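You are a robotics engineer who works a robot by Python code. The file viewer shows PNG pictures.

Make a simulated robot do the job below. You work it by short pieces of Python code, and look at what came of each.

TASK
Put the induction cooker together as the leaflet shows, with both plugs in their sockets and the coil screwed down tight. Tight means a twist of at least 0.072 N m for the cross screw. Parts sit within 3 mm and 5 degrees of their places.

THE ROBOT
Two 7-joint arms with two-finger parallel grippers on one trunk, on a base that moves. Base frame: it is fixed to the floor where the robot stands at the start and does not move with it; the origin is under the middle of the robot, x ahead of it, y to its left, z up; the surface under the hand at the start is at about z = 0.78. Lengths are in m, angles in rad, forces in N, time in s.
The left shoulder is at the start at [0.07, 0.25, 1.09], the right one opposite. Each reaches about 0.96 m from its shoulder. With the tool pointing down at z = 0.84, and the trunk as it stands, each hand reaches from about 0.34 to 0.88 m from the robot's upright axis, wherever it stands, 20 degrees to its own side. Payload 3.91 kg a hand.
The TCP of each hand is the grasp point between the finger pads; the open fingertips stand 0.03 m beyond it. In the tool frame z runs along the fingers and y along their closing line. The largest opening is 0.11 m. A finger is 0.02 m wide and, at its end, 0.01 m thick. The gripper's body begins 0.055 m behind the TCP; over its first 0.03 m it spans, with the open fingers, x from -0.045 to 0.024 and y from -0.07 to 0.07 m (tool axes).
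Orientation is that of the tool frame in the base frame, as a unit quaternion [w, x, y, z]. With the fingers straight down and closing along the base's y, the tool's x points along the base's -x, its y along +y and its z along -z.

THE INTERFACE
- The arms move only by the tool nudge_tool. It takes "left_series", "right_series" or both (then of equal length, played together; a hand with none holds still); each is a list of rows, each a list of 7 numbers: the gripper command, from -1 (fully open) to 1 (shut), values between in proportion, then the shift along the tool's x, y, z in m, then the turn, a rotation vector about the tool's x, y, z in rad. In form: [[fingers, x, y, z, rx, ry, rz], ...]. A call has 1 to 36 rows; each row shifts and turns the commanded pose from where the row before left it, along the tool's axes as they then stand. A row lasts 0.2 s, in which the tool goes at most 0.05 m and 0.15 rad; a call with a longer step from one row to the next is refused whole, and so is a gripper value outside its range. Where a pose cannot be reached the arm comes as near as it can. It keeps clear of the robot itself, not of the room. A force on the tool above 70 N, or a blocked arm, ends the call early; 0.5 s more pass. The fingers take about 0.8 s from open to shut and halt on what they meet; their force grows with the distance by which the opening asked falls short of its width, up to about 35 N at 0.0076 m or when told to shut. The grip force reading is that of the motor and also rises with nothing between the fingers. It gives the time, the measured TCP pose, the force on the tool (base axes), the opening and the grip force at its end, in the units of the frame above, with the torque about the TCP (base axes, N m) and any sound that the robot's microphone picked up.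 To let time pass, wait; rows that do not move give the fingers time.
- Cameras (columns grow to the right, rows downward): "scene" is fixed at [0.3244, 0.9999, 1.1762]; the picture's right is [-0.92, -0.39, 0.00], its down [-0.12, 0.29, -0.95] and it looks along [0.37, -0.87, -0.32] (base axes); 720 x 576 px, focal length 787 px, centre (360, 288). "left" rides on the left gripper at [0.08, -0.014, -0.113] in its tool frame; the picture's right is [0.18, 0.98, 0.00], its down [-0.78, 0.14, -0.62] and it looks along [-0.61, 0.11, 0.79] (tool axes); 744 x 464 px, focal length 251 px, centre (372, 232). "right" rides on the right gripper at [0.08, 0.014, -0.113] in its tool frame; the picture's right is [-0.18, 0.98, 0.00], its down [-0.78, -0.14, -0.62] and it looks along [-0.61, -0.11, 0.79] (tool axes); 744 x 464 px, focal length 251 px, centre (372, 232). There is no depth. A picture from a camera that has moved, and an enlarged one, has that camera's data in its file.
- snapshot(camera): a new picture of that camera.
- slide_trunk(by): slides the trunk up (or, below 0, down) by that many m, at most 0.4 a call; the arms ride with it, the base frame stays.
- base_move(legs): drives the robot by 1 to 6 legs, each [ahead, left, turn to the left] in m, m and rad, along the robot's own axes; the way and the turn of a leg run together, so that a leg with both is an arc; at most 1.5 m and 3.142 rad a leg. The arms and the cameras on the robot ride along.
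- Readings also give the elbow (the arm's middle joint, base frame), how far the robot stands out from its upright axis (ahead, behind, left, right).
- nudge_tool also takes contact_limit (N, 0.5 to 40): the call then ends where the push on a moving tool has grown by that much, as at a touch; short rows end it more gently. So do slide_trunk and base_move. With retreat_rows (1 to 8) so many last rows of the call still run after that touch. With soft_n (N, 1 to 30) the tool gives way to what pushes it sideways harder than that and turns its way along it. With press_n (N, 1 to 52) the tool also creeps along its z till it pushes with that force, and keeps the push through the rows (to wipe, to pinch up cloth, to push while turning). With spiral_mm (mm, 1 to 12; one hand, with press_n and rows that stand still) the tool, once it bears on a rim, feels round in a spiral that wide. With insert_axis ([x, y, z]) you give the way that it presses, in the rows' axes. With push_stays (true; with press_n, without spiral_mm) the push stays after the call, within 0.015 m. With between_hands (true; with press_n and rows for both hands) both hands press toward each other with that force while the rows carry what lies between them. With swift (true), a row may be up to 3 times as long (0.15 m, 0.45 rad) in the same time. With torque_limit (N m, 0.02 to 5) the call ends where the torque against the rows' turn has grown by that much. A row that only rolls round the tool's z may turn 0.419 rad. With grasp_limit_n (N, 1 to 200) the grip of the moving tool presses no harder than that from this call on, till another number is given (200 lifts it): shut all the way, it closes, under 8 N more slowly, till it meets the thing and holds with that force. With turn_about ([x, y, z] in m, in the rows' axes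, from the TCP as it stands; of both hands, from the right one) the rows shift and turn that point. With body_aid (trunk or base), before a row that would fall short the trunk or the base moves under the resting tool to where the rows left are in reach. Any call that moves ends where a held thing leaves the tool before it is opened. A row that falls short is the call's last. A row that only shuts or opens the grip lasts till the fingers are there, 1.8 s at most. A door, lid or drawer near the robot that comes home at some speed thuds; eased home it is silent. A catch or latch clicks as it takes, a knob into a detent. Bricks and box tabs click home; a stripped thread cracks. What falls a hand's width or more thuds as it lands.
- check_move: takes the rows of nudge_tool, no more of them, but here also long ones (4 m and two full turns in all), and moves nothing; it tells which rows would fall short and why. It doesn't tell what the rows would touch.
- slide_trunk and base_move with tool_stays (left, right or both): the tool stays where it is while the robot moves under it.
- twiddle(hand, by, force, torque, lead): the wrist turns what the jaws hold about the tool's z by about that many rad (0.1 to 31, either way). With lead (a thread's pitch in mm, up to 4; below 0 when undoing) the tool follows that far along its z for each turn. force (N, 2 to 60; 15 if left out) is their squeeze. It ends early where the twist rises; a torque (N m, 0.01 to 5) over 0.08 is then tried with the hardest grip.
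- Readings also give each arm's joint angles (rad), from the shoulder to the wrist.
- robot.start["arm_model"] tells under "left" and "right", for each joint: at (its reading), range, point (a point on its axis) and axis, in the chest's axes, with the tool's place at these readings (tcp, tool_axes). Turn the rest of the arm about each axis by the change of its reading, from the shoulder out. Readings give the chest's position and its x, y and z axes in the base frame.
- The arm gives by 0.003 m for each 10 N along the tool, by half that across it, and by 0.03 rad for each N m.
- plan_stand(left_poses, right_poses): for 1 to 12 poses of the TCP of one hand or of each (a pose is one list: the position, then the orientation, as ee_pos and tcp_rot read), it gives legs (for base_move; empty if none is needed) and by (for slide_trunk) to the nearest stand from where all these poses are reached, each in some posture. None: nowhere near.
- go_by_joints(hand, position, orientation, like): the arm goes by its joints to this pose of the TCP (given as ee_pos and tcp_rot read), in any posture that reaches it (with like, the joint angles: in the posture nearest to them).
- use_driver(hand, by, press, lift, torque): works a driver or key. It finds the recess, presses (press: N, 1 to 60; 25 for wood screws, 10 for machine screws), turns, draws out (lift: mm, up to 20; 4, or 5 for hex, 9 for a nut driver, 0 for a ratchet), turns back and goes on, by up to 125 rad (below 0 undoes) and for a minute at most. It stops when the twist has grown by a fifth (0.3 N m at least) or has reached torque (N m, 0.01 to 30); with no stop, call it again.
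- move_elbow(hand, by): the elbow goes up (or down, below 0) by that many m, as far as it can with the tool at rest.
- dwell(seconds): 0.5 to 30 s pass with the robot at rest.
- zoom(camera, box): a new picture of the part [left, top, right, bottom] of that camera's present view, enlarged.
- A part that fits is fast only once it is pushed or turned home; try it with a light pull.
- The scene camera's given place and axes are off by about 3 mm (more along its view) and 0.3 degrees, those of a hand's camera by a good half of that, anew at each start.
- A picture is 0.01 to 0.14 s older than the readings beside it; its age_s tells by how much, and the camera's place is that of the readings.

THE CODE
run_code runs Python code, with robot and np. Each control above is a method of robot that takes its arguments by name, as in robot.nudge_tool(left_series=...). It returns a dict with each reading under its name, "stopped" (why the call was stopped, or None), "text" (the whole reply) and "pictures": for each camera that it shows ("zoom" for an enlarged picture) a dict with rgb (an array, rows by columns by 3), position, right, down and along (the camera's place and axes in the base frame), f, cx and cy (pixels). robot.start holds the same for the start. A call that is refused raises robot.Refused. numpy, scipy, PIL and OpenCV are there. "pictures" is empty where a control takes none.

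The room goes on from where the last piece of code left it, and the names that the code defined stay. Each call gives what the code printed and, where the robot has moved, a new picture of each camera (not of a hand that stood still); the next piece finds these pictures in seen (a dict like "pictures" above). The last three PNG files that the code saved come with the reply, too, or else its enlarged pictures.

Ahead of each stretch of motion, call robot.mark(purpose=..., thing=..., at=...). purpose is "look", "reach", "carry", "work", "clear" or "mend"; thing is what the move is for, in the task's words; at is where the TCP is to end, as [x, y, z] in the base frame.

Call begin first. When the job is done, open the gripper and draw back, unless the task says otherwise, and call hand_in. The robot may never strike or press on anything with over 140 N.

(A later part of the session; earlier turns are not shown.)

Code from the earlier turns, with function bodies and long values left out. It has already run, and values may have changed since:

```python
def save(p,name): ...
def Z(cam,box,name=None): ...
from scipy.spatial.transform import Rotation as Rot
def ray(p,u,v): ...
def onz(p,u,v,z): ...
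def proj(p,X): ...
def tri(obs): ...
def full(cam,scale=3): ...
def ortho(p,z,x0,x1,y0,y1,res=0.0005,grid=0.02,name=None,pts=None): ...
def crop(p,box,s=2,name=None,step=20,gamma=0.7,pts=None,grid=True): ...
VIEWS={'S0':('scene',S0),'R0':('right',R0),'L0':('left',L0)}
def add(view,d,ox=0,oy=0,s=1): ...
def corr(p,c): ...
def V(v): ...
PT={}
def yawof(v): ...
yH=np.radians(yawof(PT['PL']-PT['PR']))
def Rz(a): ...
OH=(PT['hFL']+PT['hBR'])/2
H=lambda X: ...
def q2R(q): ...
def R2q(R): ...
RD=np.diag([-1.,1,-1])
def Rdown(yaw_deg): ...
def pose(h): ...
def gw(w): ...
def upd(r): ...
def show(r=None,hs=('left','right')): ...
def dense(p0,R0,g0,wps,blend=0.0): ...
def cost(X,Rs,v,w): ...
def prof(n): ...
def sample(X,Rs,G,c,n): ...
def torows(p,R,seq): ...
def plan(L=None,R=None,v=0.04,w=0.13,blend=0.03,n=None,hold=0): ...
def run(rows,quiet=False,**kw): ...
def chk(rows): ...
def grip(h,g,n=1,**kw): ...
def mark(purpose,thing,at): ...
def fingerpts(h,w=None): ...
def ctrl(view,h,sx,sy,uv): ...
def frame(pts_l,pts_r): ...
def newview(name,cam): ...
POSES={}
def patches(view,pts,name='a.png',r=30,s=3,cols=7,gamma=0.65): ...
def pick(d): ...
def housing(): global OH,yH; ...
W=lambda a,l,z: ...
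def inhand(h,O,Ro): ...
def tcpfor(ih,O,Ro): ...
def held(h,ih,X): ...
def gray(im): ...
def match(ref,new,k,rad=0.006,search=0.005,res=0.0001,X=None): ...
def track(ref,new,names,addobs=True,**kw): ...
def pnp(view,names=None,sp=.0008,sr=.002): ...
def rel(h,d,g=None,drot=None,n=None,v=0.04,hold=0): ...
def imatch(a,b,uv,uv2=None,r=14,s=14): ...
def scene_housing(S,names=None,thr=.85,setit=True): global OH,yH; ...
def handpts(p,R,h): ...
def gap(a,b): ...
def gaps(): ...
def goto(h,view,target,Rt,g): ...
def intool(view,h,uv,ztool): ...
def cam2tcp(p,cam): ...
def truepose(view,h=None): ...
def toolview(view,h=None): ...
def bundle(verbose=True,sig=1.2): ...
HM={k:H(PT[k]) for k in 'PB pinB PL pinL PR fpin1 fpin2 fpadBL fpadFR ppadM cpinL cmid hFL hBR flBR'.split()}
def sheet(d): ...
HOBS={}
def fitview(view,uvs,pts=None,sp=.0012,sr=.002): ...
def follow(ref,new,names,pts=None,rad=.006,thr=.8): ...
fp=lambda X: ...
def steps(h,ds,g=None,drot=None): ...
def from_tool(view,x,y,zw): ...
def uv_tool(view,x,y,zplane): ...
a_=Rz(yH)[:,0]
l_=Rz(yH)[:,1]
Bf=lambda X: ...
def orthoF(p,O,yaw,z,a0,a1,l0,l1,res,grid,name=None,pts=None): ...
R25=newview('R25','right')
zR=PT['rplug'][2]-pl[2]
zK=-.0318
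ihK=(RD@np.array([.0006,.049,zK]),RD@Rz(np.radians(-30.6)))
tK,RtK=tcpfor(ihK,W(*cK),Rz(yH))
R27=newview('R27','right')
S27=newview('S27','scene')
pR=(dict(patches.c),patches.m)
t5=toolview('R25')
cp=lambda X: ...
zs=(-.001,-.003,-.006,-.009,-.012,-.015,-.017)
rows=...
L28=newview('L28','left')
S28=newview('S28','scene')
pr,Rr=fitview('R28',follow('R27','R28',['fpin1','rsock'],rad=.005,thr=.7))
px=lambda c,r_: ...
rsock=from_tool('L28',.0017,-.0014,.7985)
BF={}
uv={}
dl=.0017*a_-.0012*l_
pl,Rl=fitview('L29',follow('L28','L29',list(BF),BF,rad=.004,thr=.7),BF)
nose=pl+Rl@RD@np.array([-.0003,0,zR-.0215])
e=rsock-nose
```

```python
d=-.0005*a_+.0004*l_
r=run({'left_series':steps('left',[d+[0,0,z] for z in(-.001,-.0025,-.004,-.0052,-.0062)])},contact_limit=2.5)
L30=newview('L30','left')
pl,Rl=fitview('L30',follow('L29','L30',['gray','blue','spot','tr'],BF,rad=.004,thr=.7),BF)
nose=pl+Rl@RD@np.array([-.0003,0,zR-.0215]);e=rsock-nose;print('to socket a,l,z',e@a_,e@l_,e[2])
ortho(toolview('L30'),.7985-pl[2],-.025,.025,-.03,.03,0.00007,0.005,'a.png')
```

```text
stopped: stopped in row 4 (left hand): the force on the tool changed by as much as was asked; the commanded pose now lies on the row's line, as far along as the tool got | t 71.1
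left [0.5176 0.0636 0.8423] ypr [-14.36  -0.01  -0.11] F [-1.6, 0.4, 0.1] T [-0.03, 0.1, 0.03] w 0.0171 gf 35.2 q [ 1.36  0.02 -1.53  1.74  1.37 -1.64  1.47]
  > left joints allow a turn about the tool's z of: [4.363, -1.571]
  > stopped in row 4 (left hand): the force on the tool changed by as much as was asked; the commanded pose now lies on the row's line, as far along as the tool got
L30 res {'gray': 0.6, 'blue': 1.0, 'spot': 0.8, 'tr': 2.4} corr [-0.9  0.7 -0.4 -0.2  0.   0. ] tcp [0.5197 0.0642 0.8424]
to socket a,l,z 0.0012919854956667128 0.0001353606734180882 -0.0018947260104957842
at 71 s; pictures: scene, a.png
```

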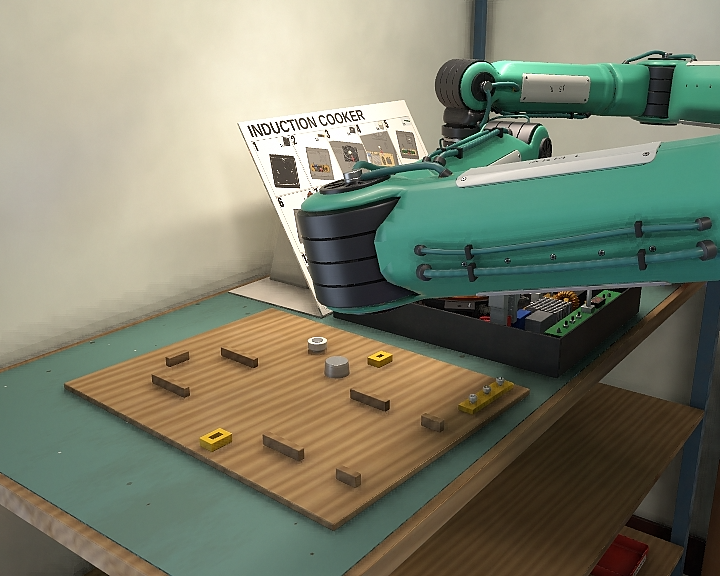

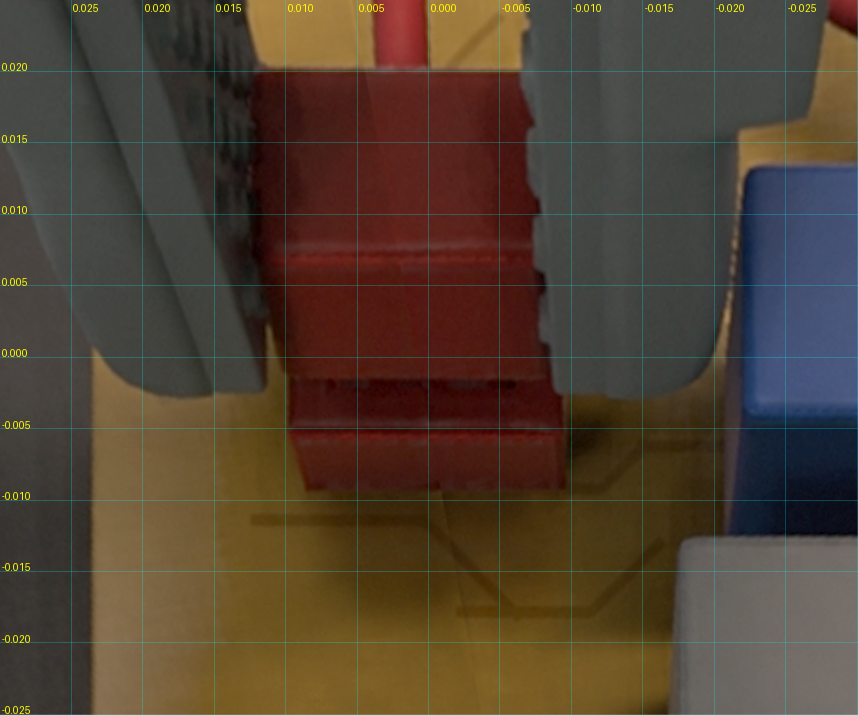

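```python
d=.0009*a_
r=run({'left_series':steps('left',[d+[0,0,z] for z in(.0003,-.001,-.0025,-.004,-.005)])},contact_limit=2.5)
L31=newview('L31','left')
pl,Rl=fitview('L31',follow('L30','L31',['gray','blue','spot','tr'],BF,rad=.004,thr=.7),BF)
nose=pl+Rl@RD@np.array([-.0003,0,zR-.0215]);e=rsock-nose;print('to socket a,l,z',e@a_,e@l_,e[2])
ortho(toolview('L31'),.7985-pl[2],-.025,.025,-.03,.03,0.00007,0.005,'a.png')
```

```text
stopped: stopped in row 3 (left hand): the force on the tool changed by as much as was asked; the commanded pose now lies on the row's line, as far along as the tool got | t 72.3
left [0.518  0.064  0.8424] ypr [-14.36   0.43  -0.28] F [-2.4, 0.3, 0.3] T [-0.01, 0.06, 0.02] w 0.0171 gf 35.2 q [ 1.36  0.02 -1.53  1.74  1.38 -1.64  1.46]
  > left joints allow a turn about the tool's z of: [4.363, -1.571]
  > stopped in row 3 (left hand): the force on the tool changed by as much as was asked; the commanded pose now lies on the row's line, as far along as the tool got
L31 res {'gray': 0.6, 'blue': 1.2, 'spot': 0.6, 'tr': 2.1} corr [ 0.1  0.9 -0.1 -0.4  0.4  0.2] tcp [0.5201 0.0644 0.8423]
to socket a,l,z 0.0011729545927142444 -0.0001643540469248092 -0.0017279284290493413
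at 72 s; pictures: scene, a.png
```

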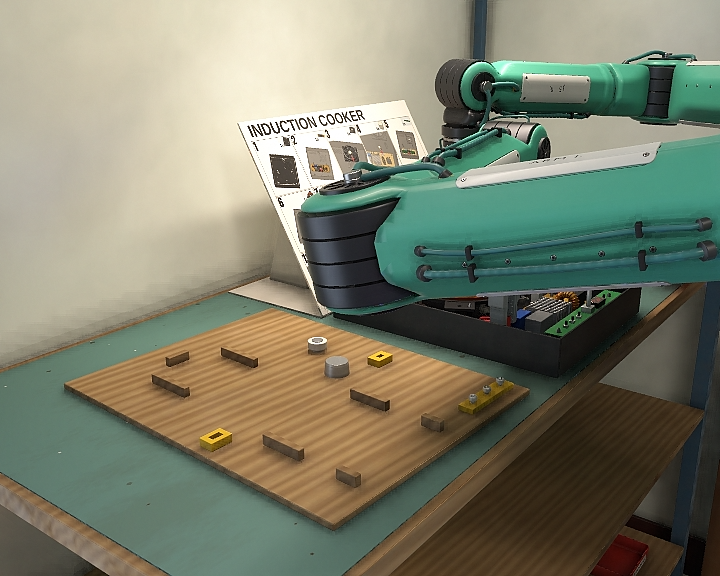

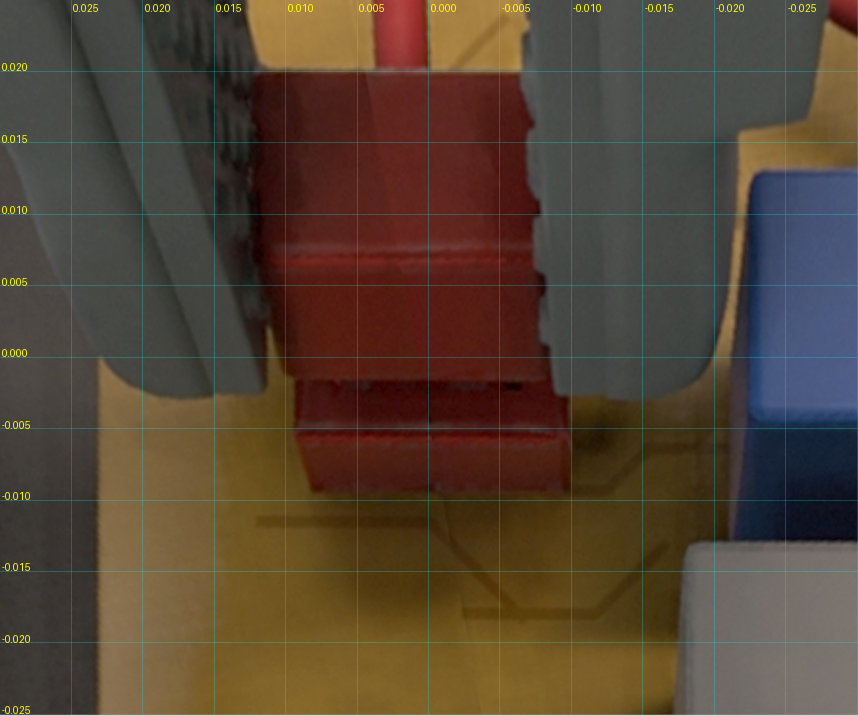

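```python
d=.0006*a_
r=run({'left_series':steps('left',[[0,0,.0015],d+[0,0,.0015],d+[0,0,.0003],d+[0,0,-.0015],d+[0,0,-.003],d+[0,0,-.004]])},contact_limit=4)
L32=newview('L32','left')
pl,Rl=fitview('L32',follow('L31','L32',['gray','blue','spot','tr'],BF,rad=.004,thr=.7),BF)
nose=pl+Rl@RD@np.array([-.0003,0,zR-.0232]);e=rsock-nose;print('to socket a,l,z',e@a_,e@l_,e[2])
ortho(toolview('L32'),.7985-pl[2],-.025,.025,-.03,.03,0.00007,0.005,'a.png')
```

```text
stopped: stopped in row 3 (left hand): the force on the tool changed by as much as was asked; the commanded pose now lies on the row's line, as far along as the tool got | t 73.4
left [0.5185 0.0637 0.8423] ypr [-14.36   0.57  -0.07] F [-3.4, 2.0, -1.1] T [0.06, 0.15, 0.03] w 0.0171 gf 35.5 q [ 1.36  0.01 -1.52  1.74  1.38 -1.64  1.46]
  > left joints allow a turn about the tool's z of: [4.363, -1.571]
  > stopped in row 3 (left hand): the force on the tool changed by as much as was asked; the commanded pose now lies on the row's line, as far along as the tool got
L32 res {'gray': 0.9, 'blue': 1.4, 'spot': 0.6, 'tr': 2.1} corr [-0.5 -0.2 -0.5  0.1  0.2  0.2] tcp [0.5203 0.0645 0.8436]
to socket a,l,z 0.0010978211551879546 -0.00034324175919348205 -0.0013326724238473808
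at 73 s; pictures: scene, a.png
```

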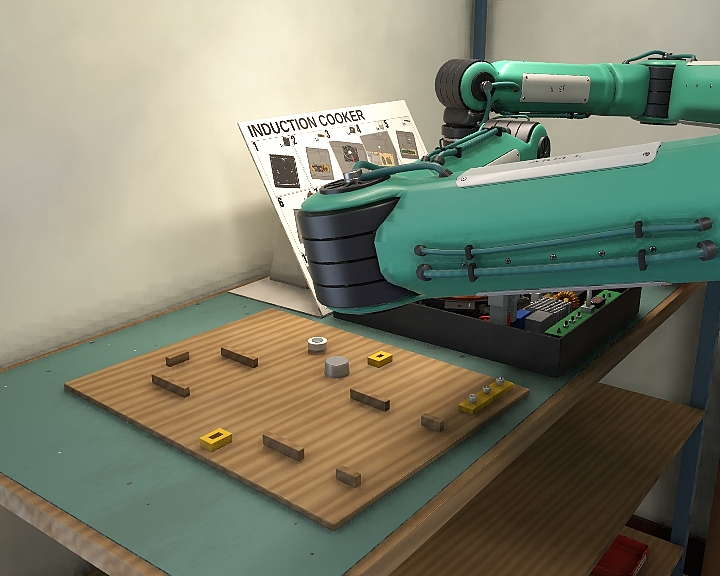

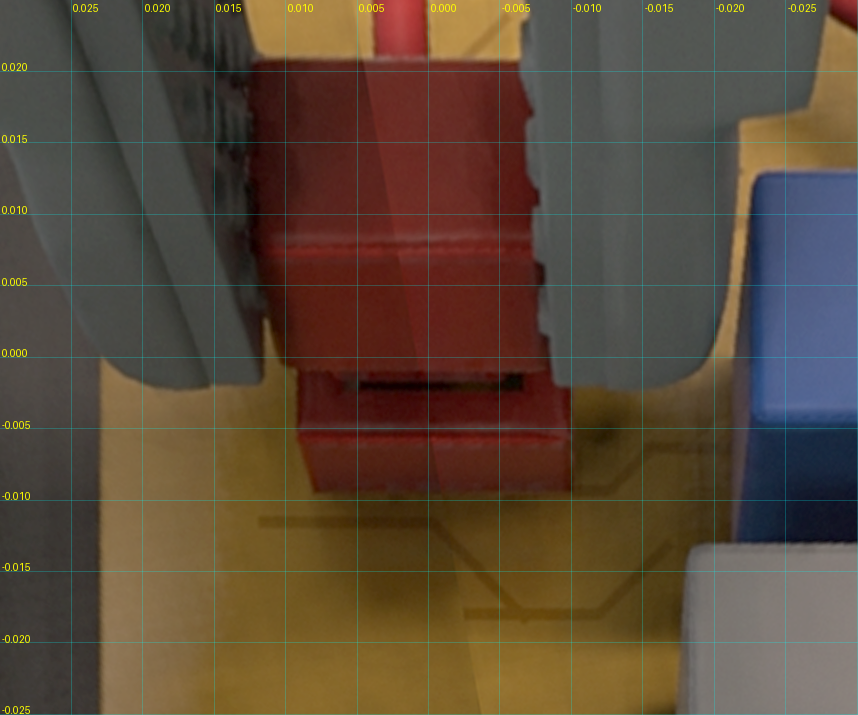

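```python
d=-.0014*a_+.0002*l_
r=run({'left_series':steps('left',[d,d,d])})
r=run({'left_series':steps('left',[[0,0,z] for z in(-.001,-.002,-.003,-.004)])},contact_limit=3)
L33=newview('L33','left')
pl,Rl=fitview('L33',follow('L32','L33',['gray','blue','spot','tr'],BF,rad=.004,thr=.7),BF)
nose=pl+Rl@RD@np.array([-.0003,0,zR-.0232]);e=rsock-nose;print('to socket a,l,z',e@a_,e@l_,e[2])
ortho(toolview('L33'),.7985-pl[2],-.025,.025,-.03,.03,0.00007,0.005,'a.png')
p=Z('right',[600,0,744,90],'b.png')
```

```text
stopped: None | t 74.2
left [0.5171 0.066  0.8419] ypr [-14.48  -0.03  -0.23] F [0.0, -0.5, 0.8] T [0.01, -0.01, -0.05] w 0.0171 gf 35.3 q [ 1.36  0.02 -1.53  1.75  1.37 -1.64  1.47]
  > left joints allow a turn about the tool's z of: [4.363, -1.571]
stopped: stopped in row 4 (left hand): the force on the tool changed by as much as was asked; the commanded pose now lies on the row's line, as far along as the tool got | t 75.5
left [0.5169 0.0657 0.8415] ypr [-14.48   0.08  -0.24] F [-1.2, -0.9, 0.0] T [-0.03, 0.06, 0.0] w 0.0171 gf 35.2 q [ 1.36  0.02 -1.53  1.75  1.37 -1.64  1.47]
  > left joints allow a turn about the tool's z of: [4.363, -1.571]
  > stopped in row 4 (left hand): the force on the tool changed by as much as was asked; the commanded pose now lies on the row's line, as far along as the tool got
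L33 res {'gray': 1.1, 'blue': 1.2, 'spot': 0.4, 'tr': 1.6} corr [ 1.6  0.  -0.3  0.1  1.   0.4] tcp [0.5201 0.0651 0.8422]
to socket a,l,z 0.001100026855525822 -0.0008751592594892613 8.467826686386903e-05
at 75 s; pictures: scene, a.png, b.png
```

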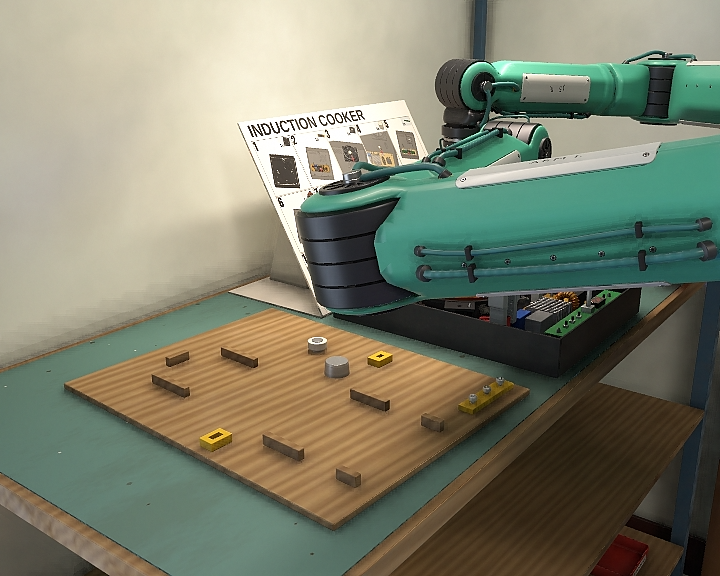

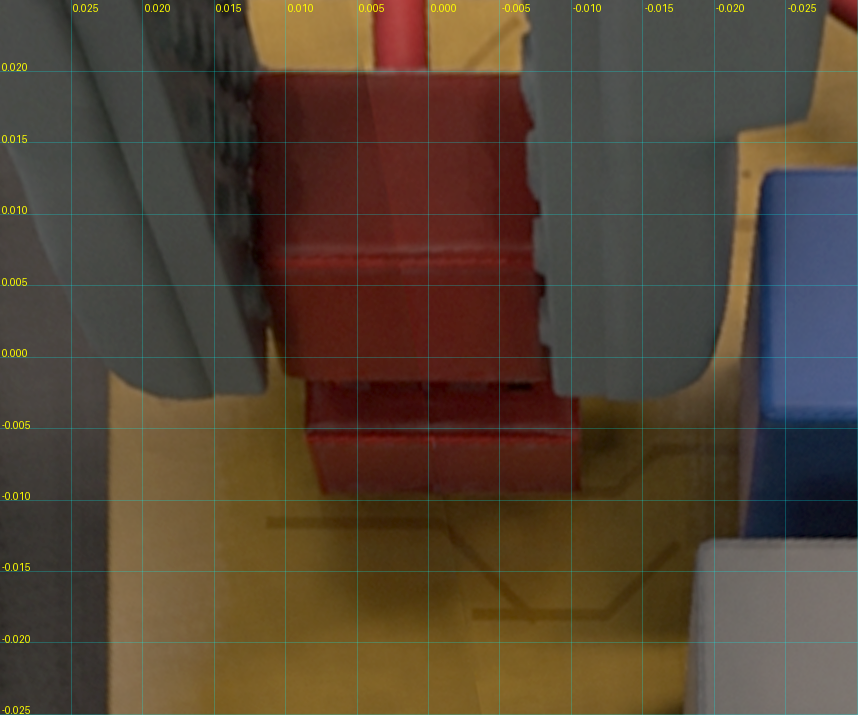

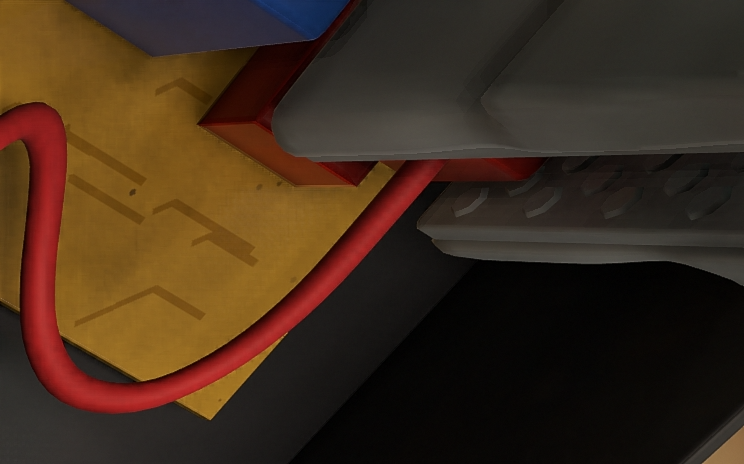

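```python
R33=newview('R33','right');S33=newview('S33','scene')
crop(R33,[2200,0,2976,520],1.6,'a.png',50,0.55)
crop(S33,[1740,1150,2100,1330],3.5,'b.png',20,0.45)
crop(L33,[1080,600,1800,1060],1.7,'c.png',50,0.5)
print(H(pl),H(rsock))
```

```text
[-0.0692  0.0905  0.8422] [-0.0684  0.0895  0.7985]
at 75 s; pictures: a.png, b.png, c.png
```

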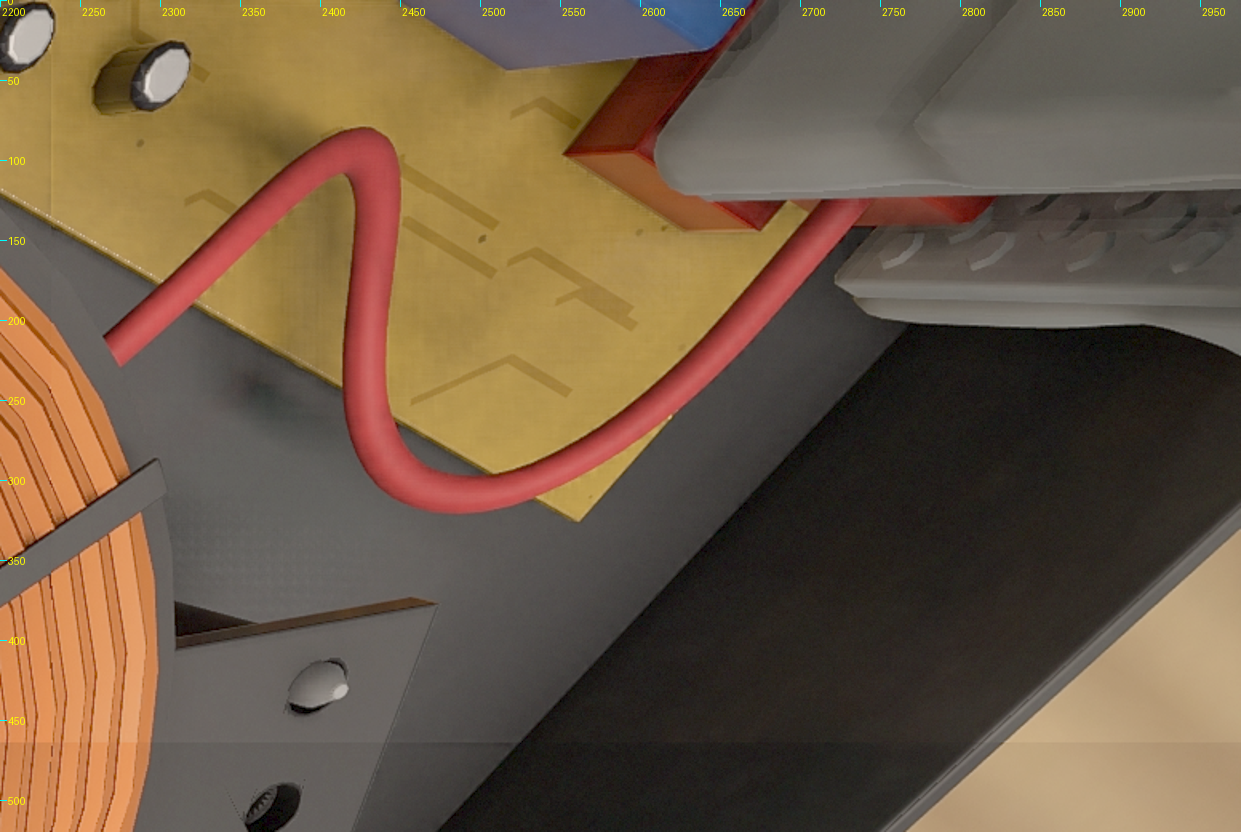

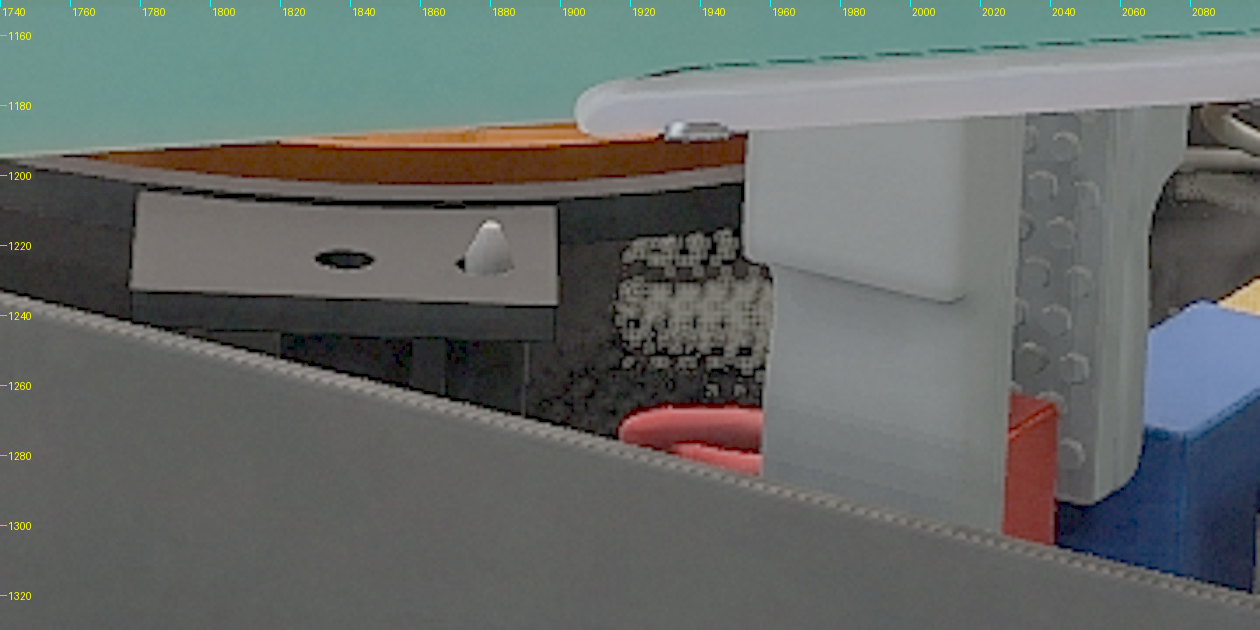

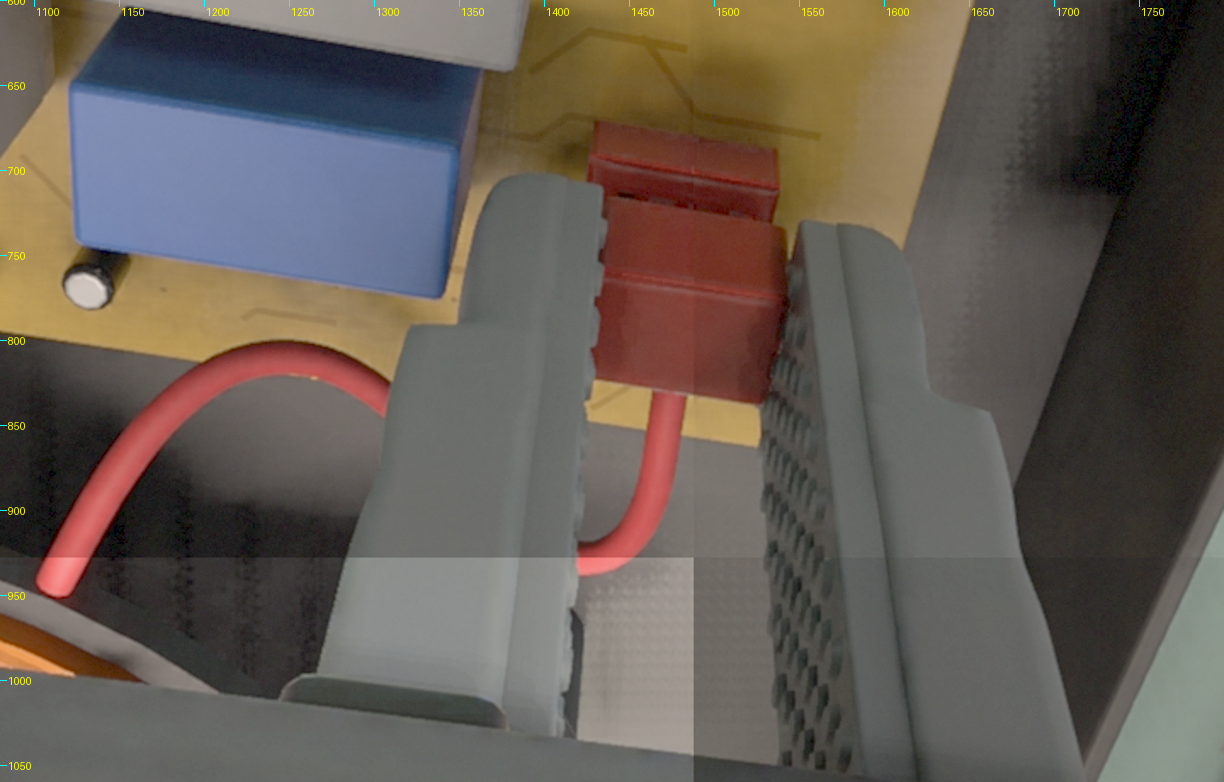

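```python
s0=V('S0')
p7,R7=truepose('L27')
T=lambda x,y,z:p7+R7@RD@np.array([x,y,z])
pts=[T(sx*.003-.0003,sy*.006,-.0419) for sx in(-1,1) for sy in(-1,1)]+[T(-.006,sy*.0088,z) for sy in(-1,1) for z in(-.0205,-.0348)]+[T(sx*.01,.0185,-.03) for sx in(-1,1)]+[T(-.01,-.0185,-.03)]
crop(S27,[1950,1170,2100,1290],8,'a.png',10,0.5,pts=proj(s0,pts))
print(p7,POSES['L27']['left'][0])
crop(L28,[1400,620,1600,850],5,'b.png',20,0.45)
crop(VIEWS['L32'][1],[1400,620,1600,850],5,'c.png',20,0.4)
```

```text
[0.522  0.0605 0.8629] [0.5175 0.0612 0.8634]
at 75 s; pictures: a.png, b.png, c.png
```

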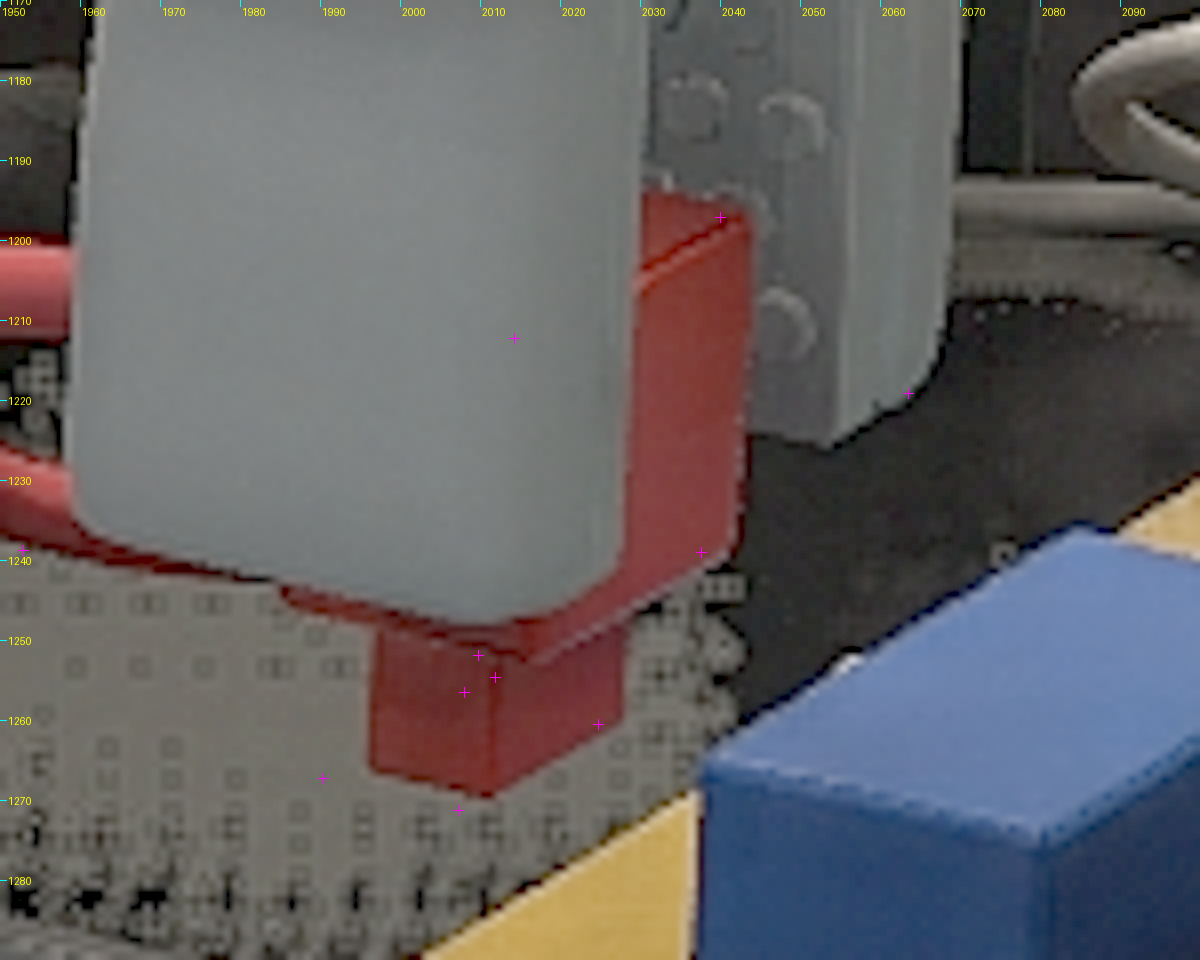

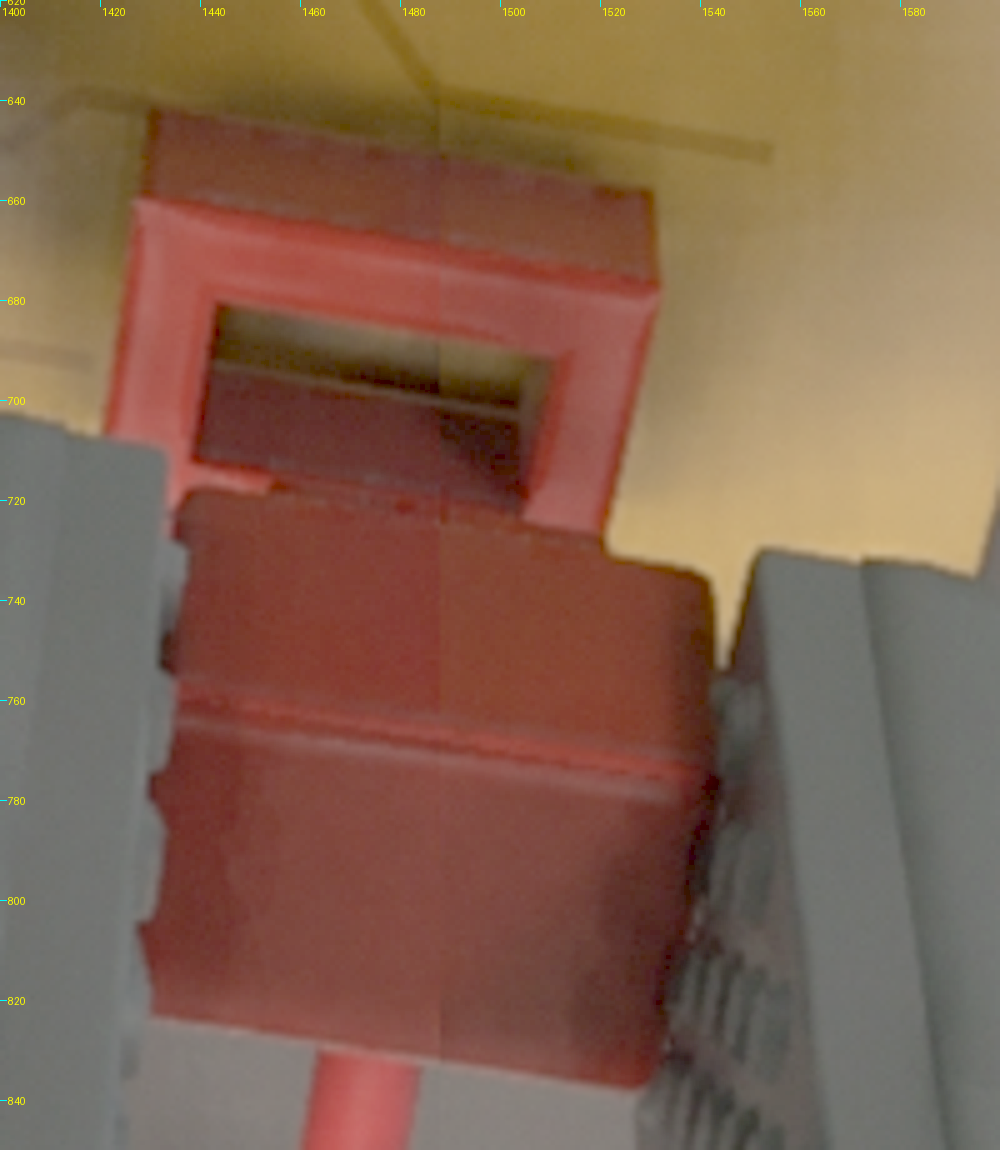

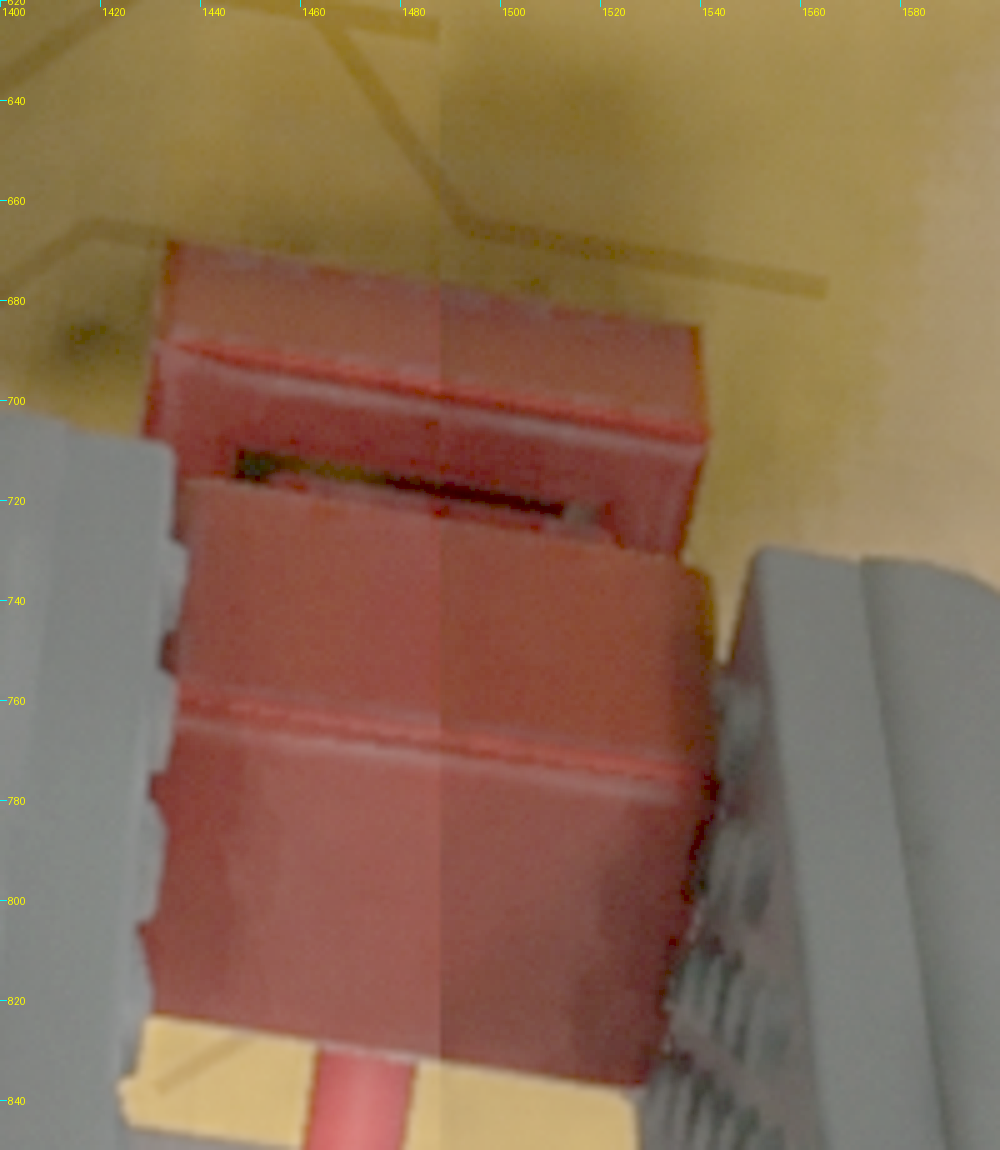

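```python
p,R=pose('left');tip=R@RD@np.array([0,0,-.042])
Q=Rot.from_rotvec(np.radians(-2.5)*l_).as_matrix();print('top moves along a',(Q@np.array([0,0,.016]))@a_)
d=.0008*a_-.0008*l_+tip-Q@tip
seq=[(p+d*.5+[0,0,.0005],Rot.from_rotvec(np.radians(-1.25)*l_).as_matrix()@R,1)]+[(p+d+[0,0,.0005],Q@R,1)]*3
r=run({'left_series':torows(p,R,seq)})
L34=newview('L34','left')
pl,Rl=fitview('L34',follow('L33','L34',['gray','blue','spot','tr'],BF,rad=.004,thr=.7),BF)
nose=pl+Rl@RD@np.array([.0003,0,-.0419]);e=rsock-nose;print('to socket a,l,z',e@a_,e@l_,e[2])
crop(L34,[1400,620,1600,850],4,'c.png',20,0.4)
```

```text
top moves along a -0.0006979101978453762
stopped: None | t 76.3
left [0.5154 0.0646 0.8431] ypr [-14.36  -2.57  -0.25] F [-1.3, 1.1, -0.3] T [0.06, 0.11, 0.05] w 0.0171 gf 35.3 q [ 1.37  0.02 -1.54  1.78  1.33 -1.63  1.49]
  > left joints allow a turn about the tool's z of: [4.363, -1.571]
L34 res {'gray': 0.9, 'blue': 1.1, 'spot': 1.3, 'tr': 0.8} corr [ 0.3  0.5 -0.1  0.2  0.4 -0.5] tcp [0.5182 0.065  0.8433]
to socket a,l,z 0.0003900460269044291 -0.0002540385790668622 -0.0029221910458024913
at 76 s; pictures: scene, c.png
```

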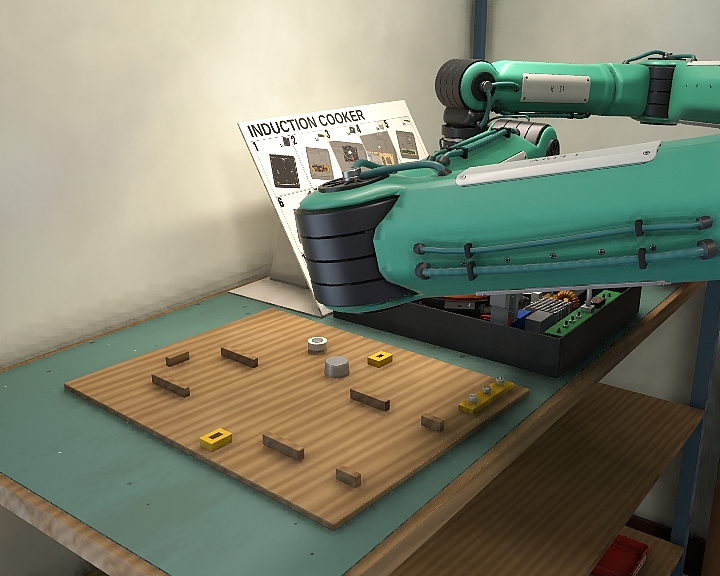

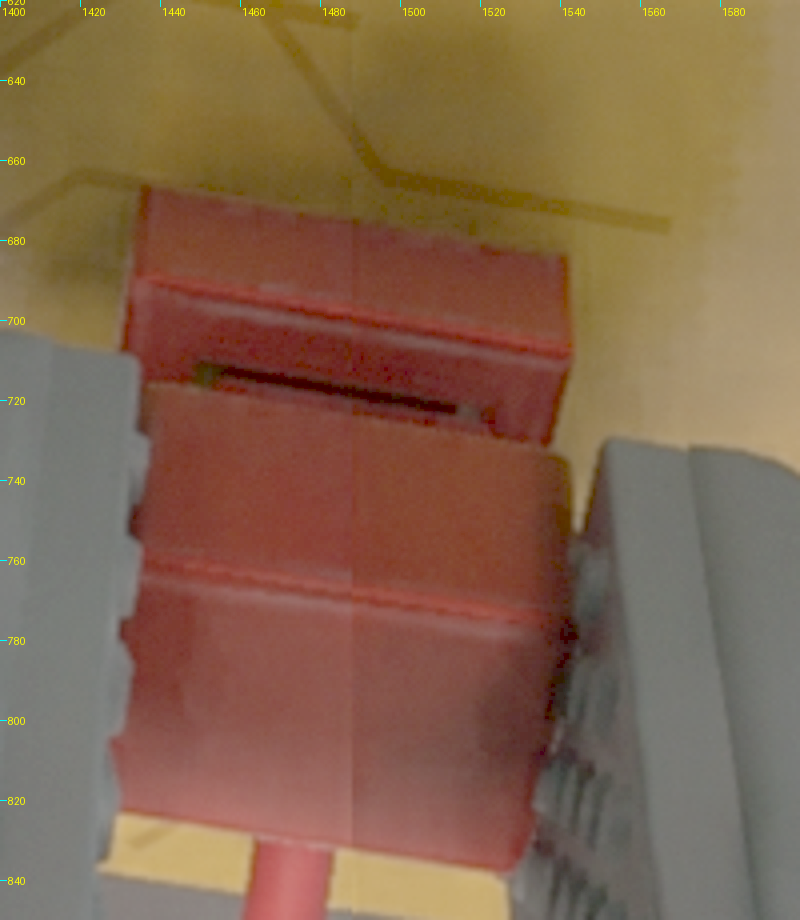

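```python
p,R=pose('left');tip=R@RD@np.array([0,0,-.042])
Q=Rot.from_rotvec(np.radians(2.5)*l_).as_matrix()
d=-.0006*a_+.0002*l_+tip-Q@tip
seq=[(p+d*.5,Rot.from_rotvec(np.radians(1.25)*l_).as_matrix()@R,1)]+[(p+d+[0,0,z],Q@R,1) for z in(-.001,-.0025,-.004,-.0055,-.0065)]
r=run({'left_series':torows(p,R,seq)},contact_limit=6)
L35=newview('L35','left')
pl,Rl=fitview('L35',follow('L34','L35',['gray','blue','spot','tr'],BF,rad=.004,thr=.7),BF)
nose=pl+Rl@RD@np.array([.0003,0,-.0419]);e=rsock-nose;print('to socket a,l,z',e@a_,e@l_,e[2])
crop(L35,[1400,620,1600,850],4,'c.png',20,0.4)
```

```text
stopped: stopped in row 6 (left hand): the force on the tool changed by as much as was asked; the commanded pose now lies on the row's line, as far along as the tool got | t 78.0
left [0.519  0.064  0.8404] ypr [-14.36   0.2   -0.26] F [-1.4, -0.9, -0.9] T [0.01, 0.07, -0.02] w 0.0171 gf 35.4 q [ 1.36  0.02 -1.53  1.74  1.37 -1.64  1.47]
  > left joints allow a turn about the tool's z of: [4.363, -1.571]
  > stopped in row 6 (left hand): the force on the tool changed by as much as was asked; the commanded pose now lies on the row's line, as far along as the tool got
L35 res {'gray': 0.9, 'blue': 1.1, 'spot': 1.3, 'tr': 0.8} corr [-0.1  1.2  0.2 -0.1  0.2 -0.6] tcp [0.5201 0.0646 0.8412]
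to socket a,l,z 0.0004924076225736609 -0.0003010083682532002 -0.000760358168078179
at 78 s; pictures: scene, c.png
```

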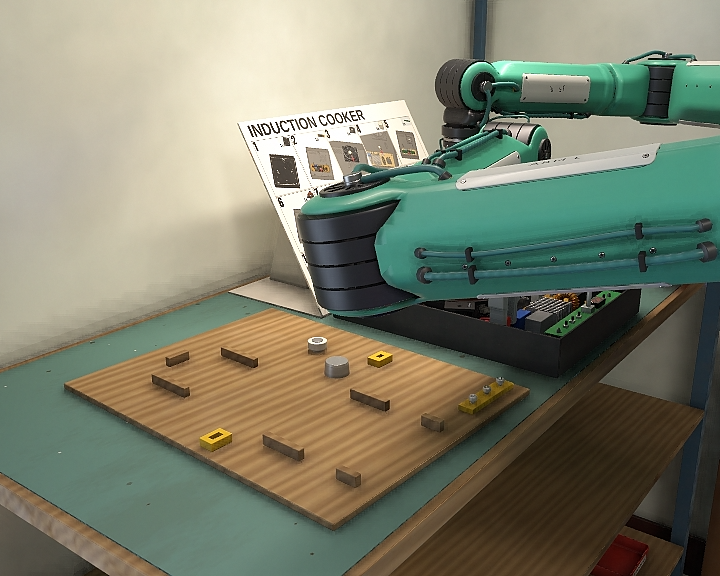

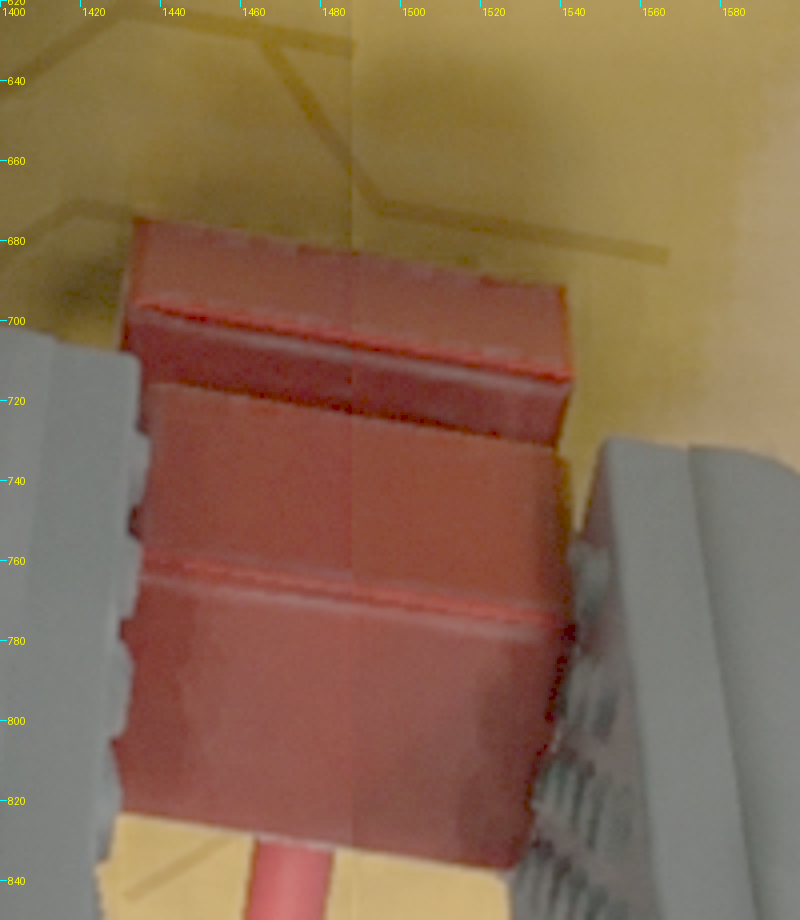

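```python
d=.0005*a_-.0002*l_
r=run({'left_series':steps('left',[[0,0,.003],d+[0,0,.0045],d+[0,0,.0045],d+[0,0,.0045]])})
def meas(prev,new):
    global pl,Rl,e
    v=newview(new,'left')
    pl,Rl=fitview(new,follow(prev,new,['gray','blue','spot','tr'],BF,rad=.004,thr=.7),BF)
    nose=pl+Rl@RD@np.array([.0003,0,-.0419]);e=rsock-nose;print('to socket a,l,z (mm)',np.round(np.array([e@a_,e@l_,e[2]])*1000,2))
    crop(v,[1400,620,1600,850],4,'c.png',20,0.4)
meas('L35','L36')
```

```text
stopped: None | t 78.9
left [0.5175 0.0647 0.8453] ypr [-14.36   0.2   -0.26] F [-1.3, -0.3, -2.5] T [-0.03, 0.06, 0.0] w 0.0171 gf 35.4 q [ 1.36  0.02 -1.52  1.75  1.37 -1.65  1.47]
  > left joints allow a turn about the tool's z of: [4.363, -1.571]
L36 res {'gray': 1.6, 'blue': 1.9, 'spot': 3.4, 'tr': 1.1} corr [-0.3 -0.1  1.4  0.7 -0.5 -1.4] tcp [0.5196 0.0648 0.8433]
to socket a,l,z (mm) [ 1.04 -0.28 -2.89]
at 79 s; pictures: scene, left, c.png
```

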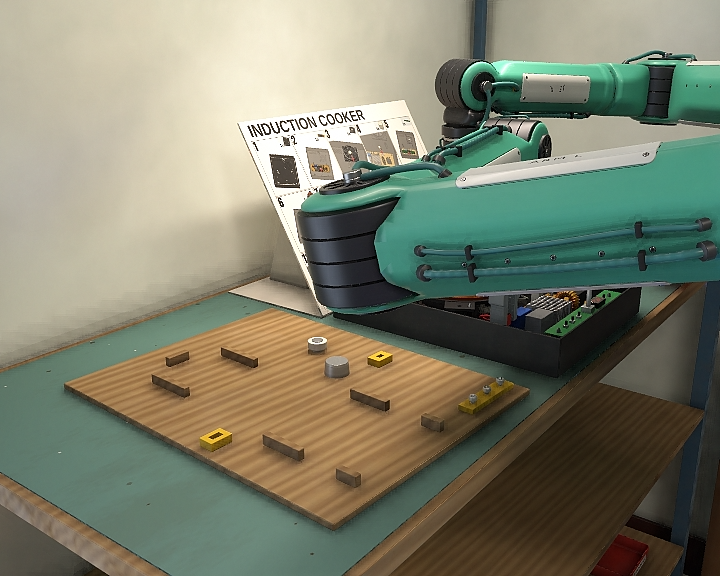

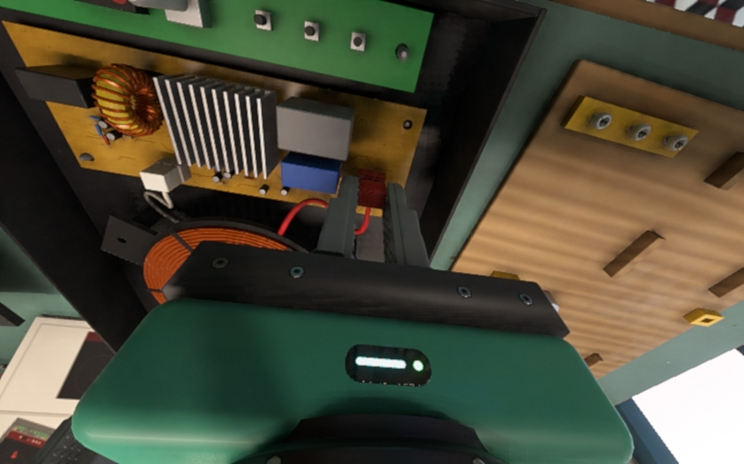

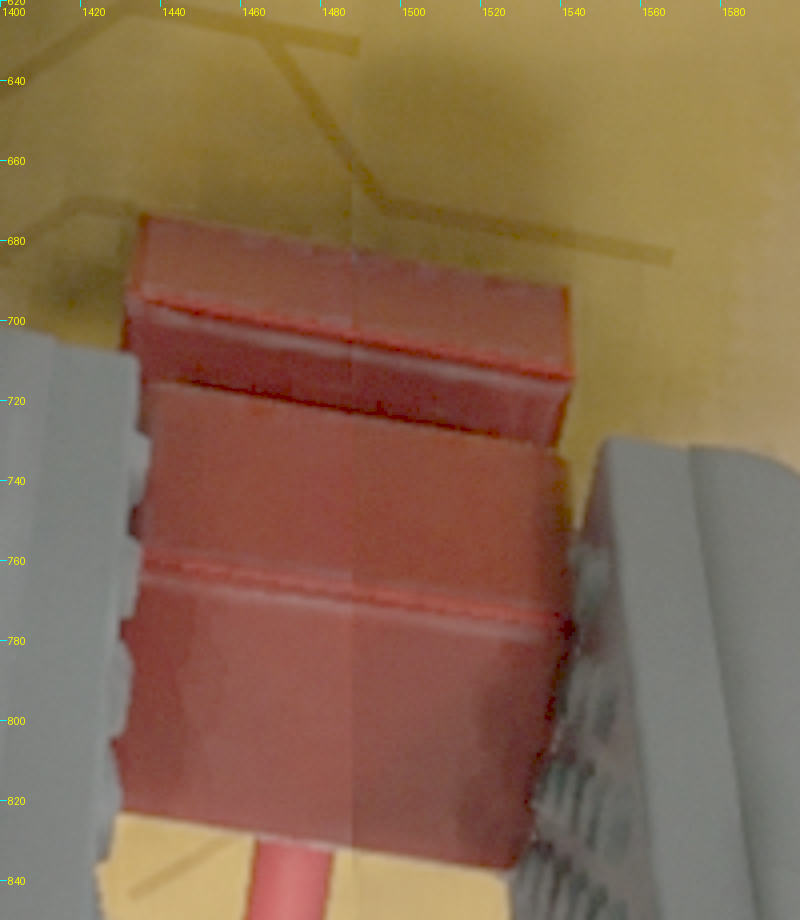

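```python
d=-.0007*a_
mark('mend','power board and red plug',pose('left')[0]-[0,0,.006])
r=run({'left_series':steps('left',[d+[0,0,z] for z in(-.002,-.004,-.006,-.0075,-.0085)])},contact_limit=10)
meas('L35','L37')
L37=VIEWS['L37'][1]
ortho(toolview('L37'),.7897-pl[2],-.06,.05,-.21,.04,0.0002,0.01,'a.png')
```

```text
stopped: None | t 80.1
left [0.5194 0.0642 0.8405] ypr [-14.36   0.09  -0.24] F [-2.0, -0.5, 6.2] T [0.01, 0.12, 0.0] w 0.0171 gf 35.4 q [ 1.35  0.02 -1.53  1.74  1.36 -1.64  1.46]
  > left joints allow a turn about the tool's z of: [4.363, -1.571]
L37 res {'gray': 1.1, 'blue': 1.2, 'spot': 1.5, 'tr': 1.1} corr [ 0.4  0.5 -0.4  0.2  0.6 -0.5] tcp [0.5203 0.0645 0.8402]
to socket a,l,z (mm) [ 0.24 -0.19  0.23]
at 80 s; pictures: scene, left, c.png, a.png
```

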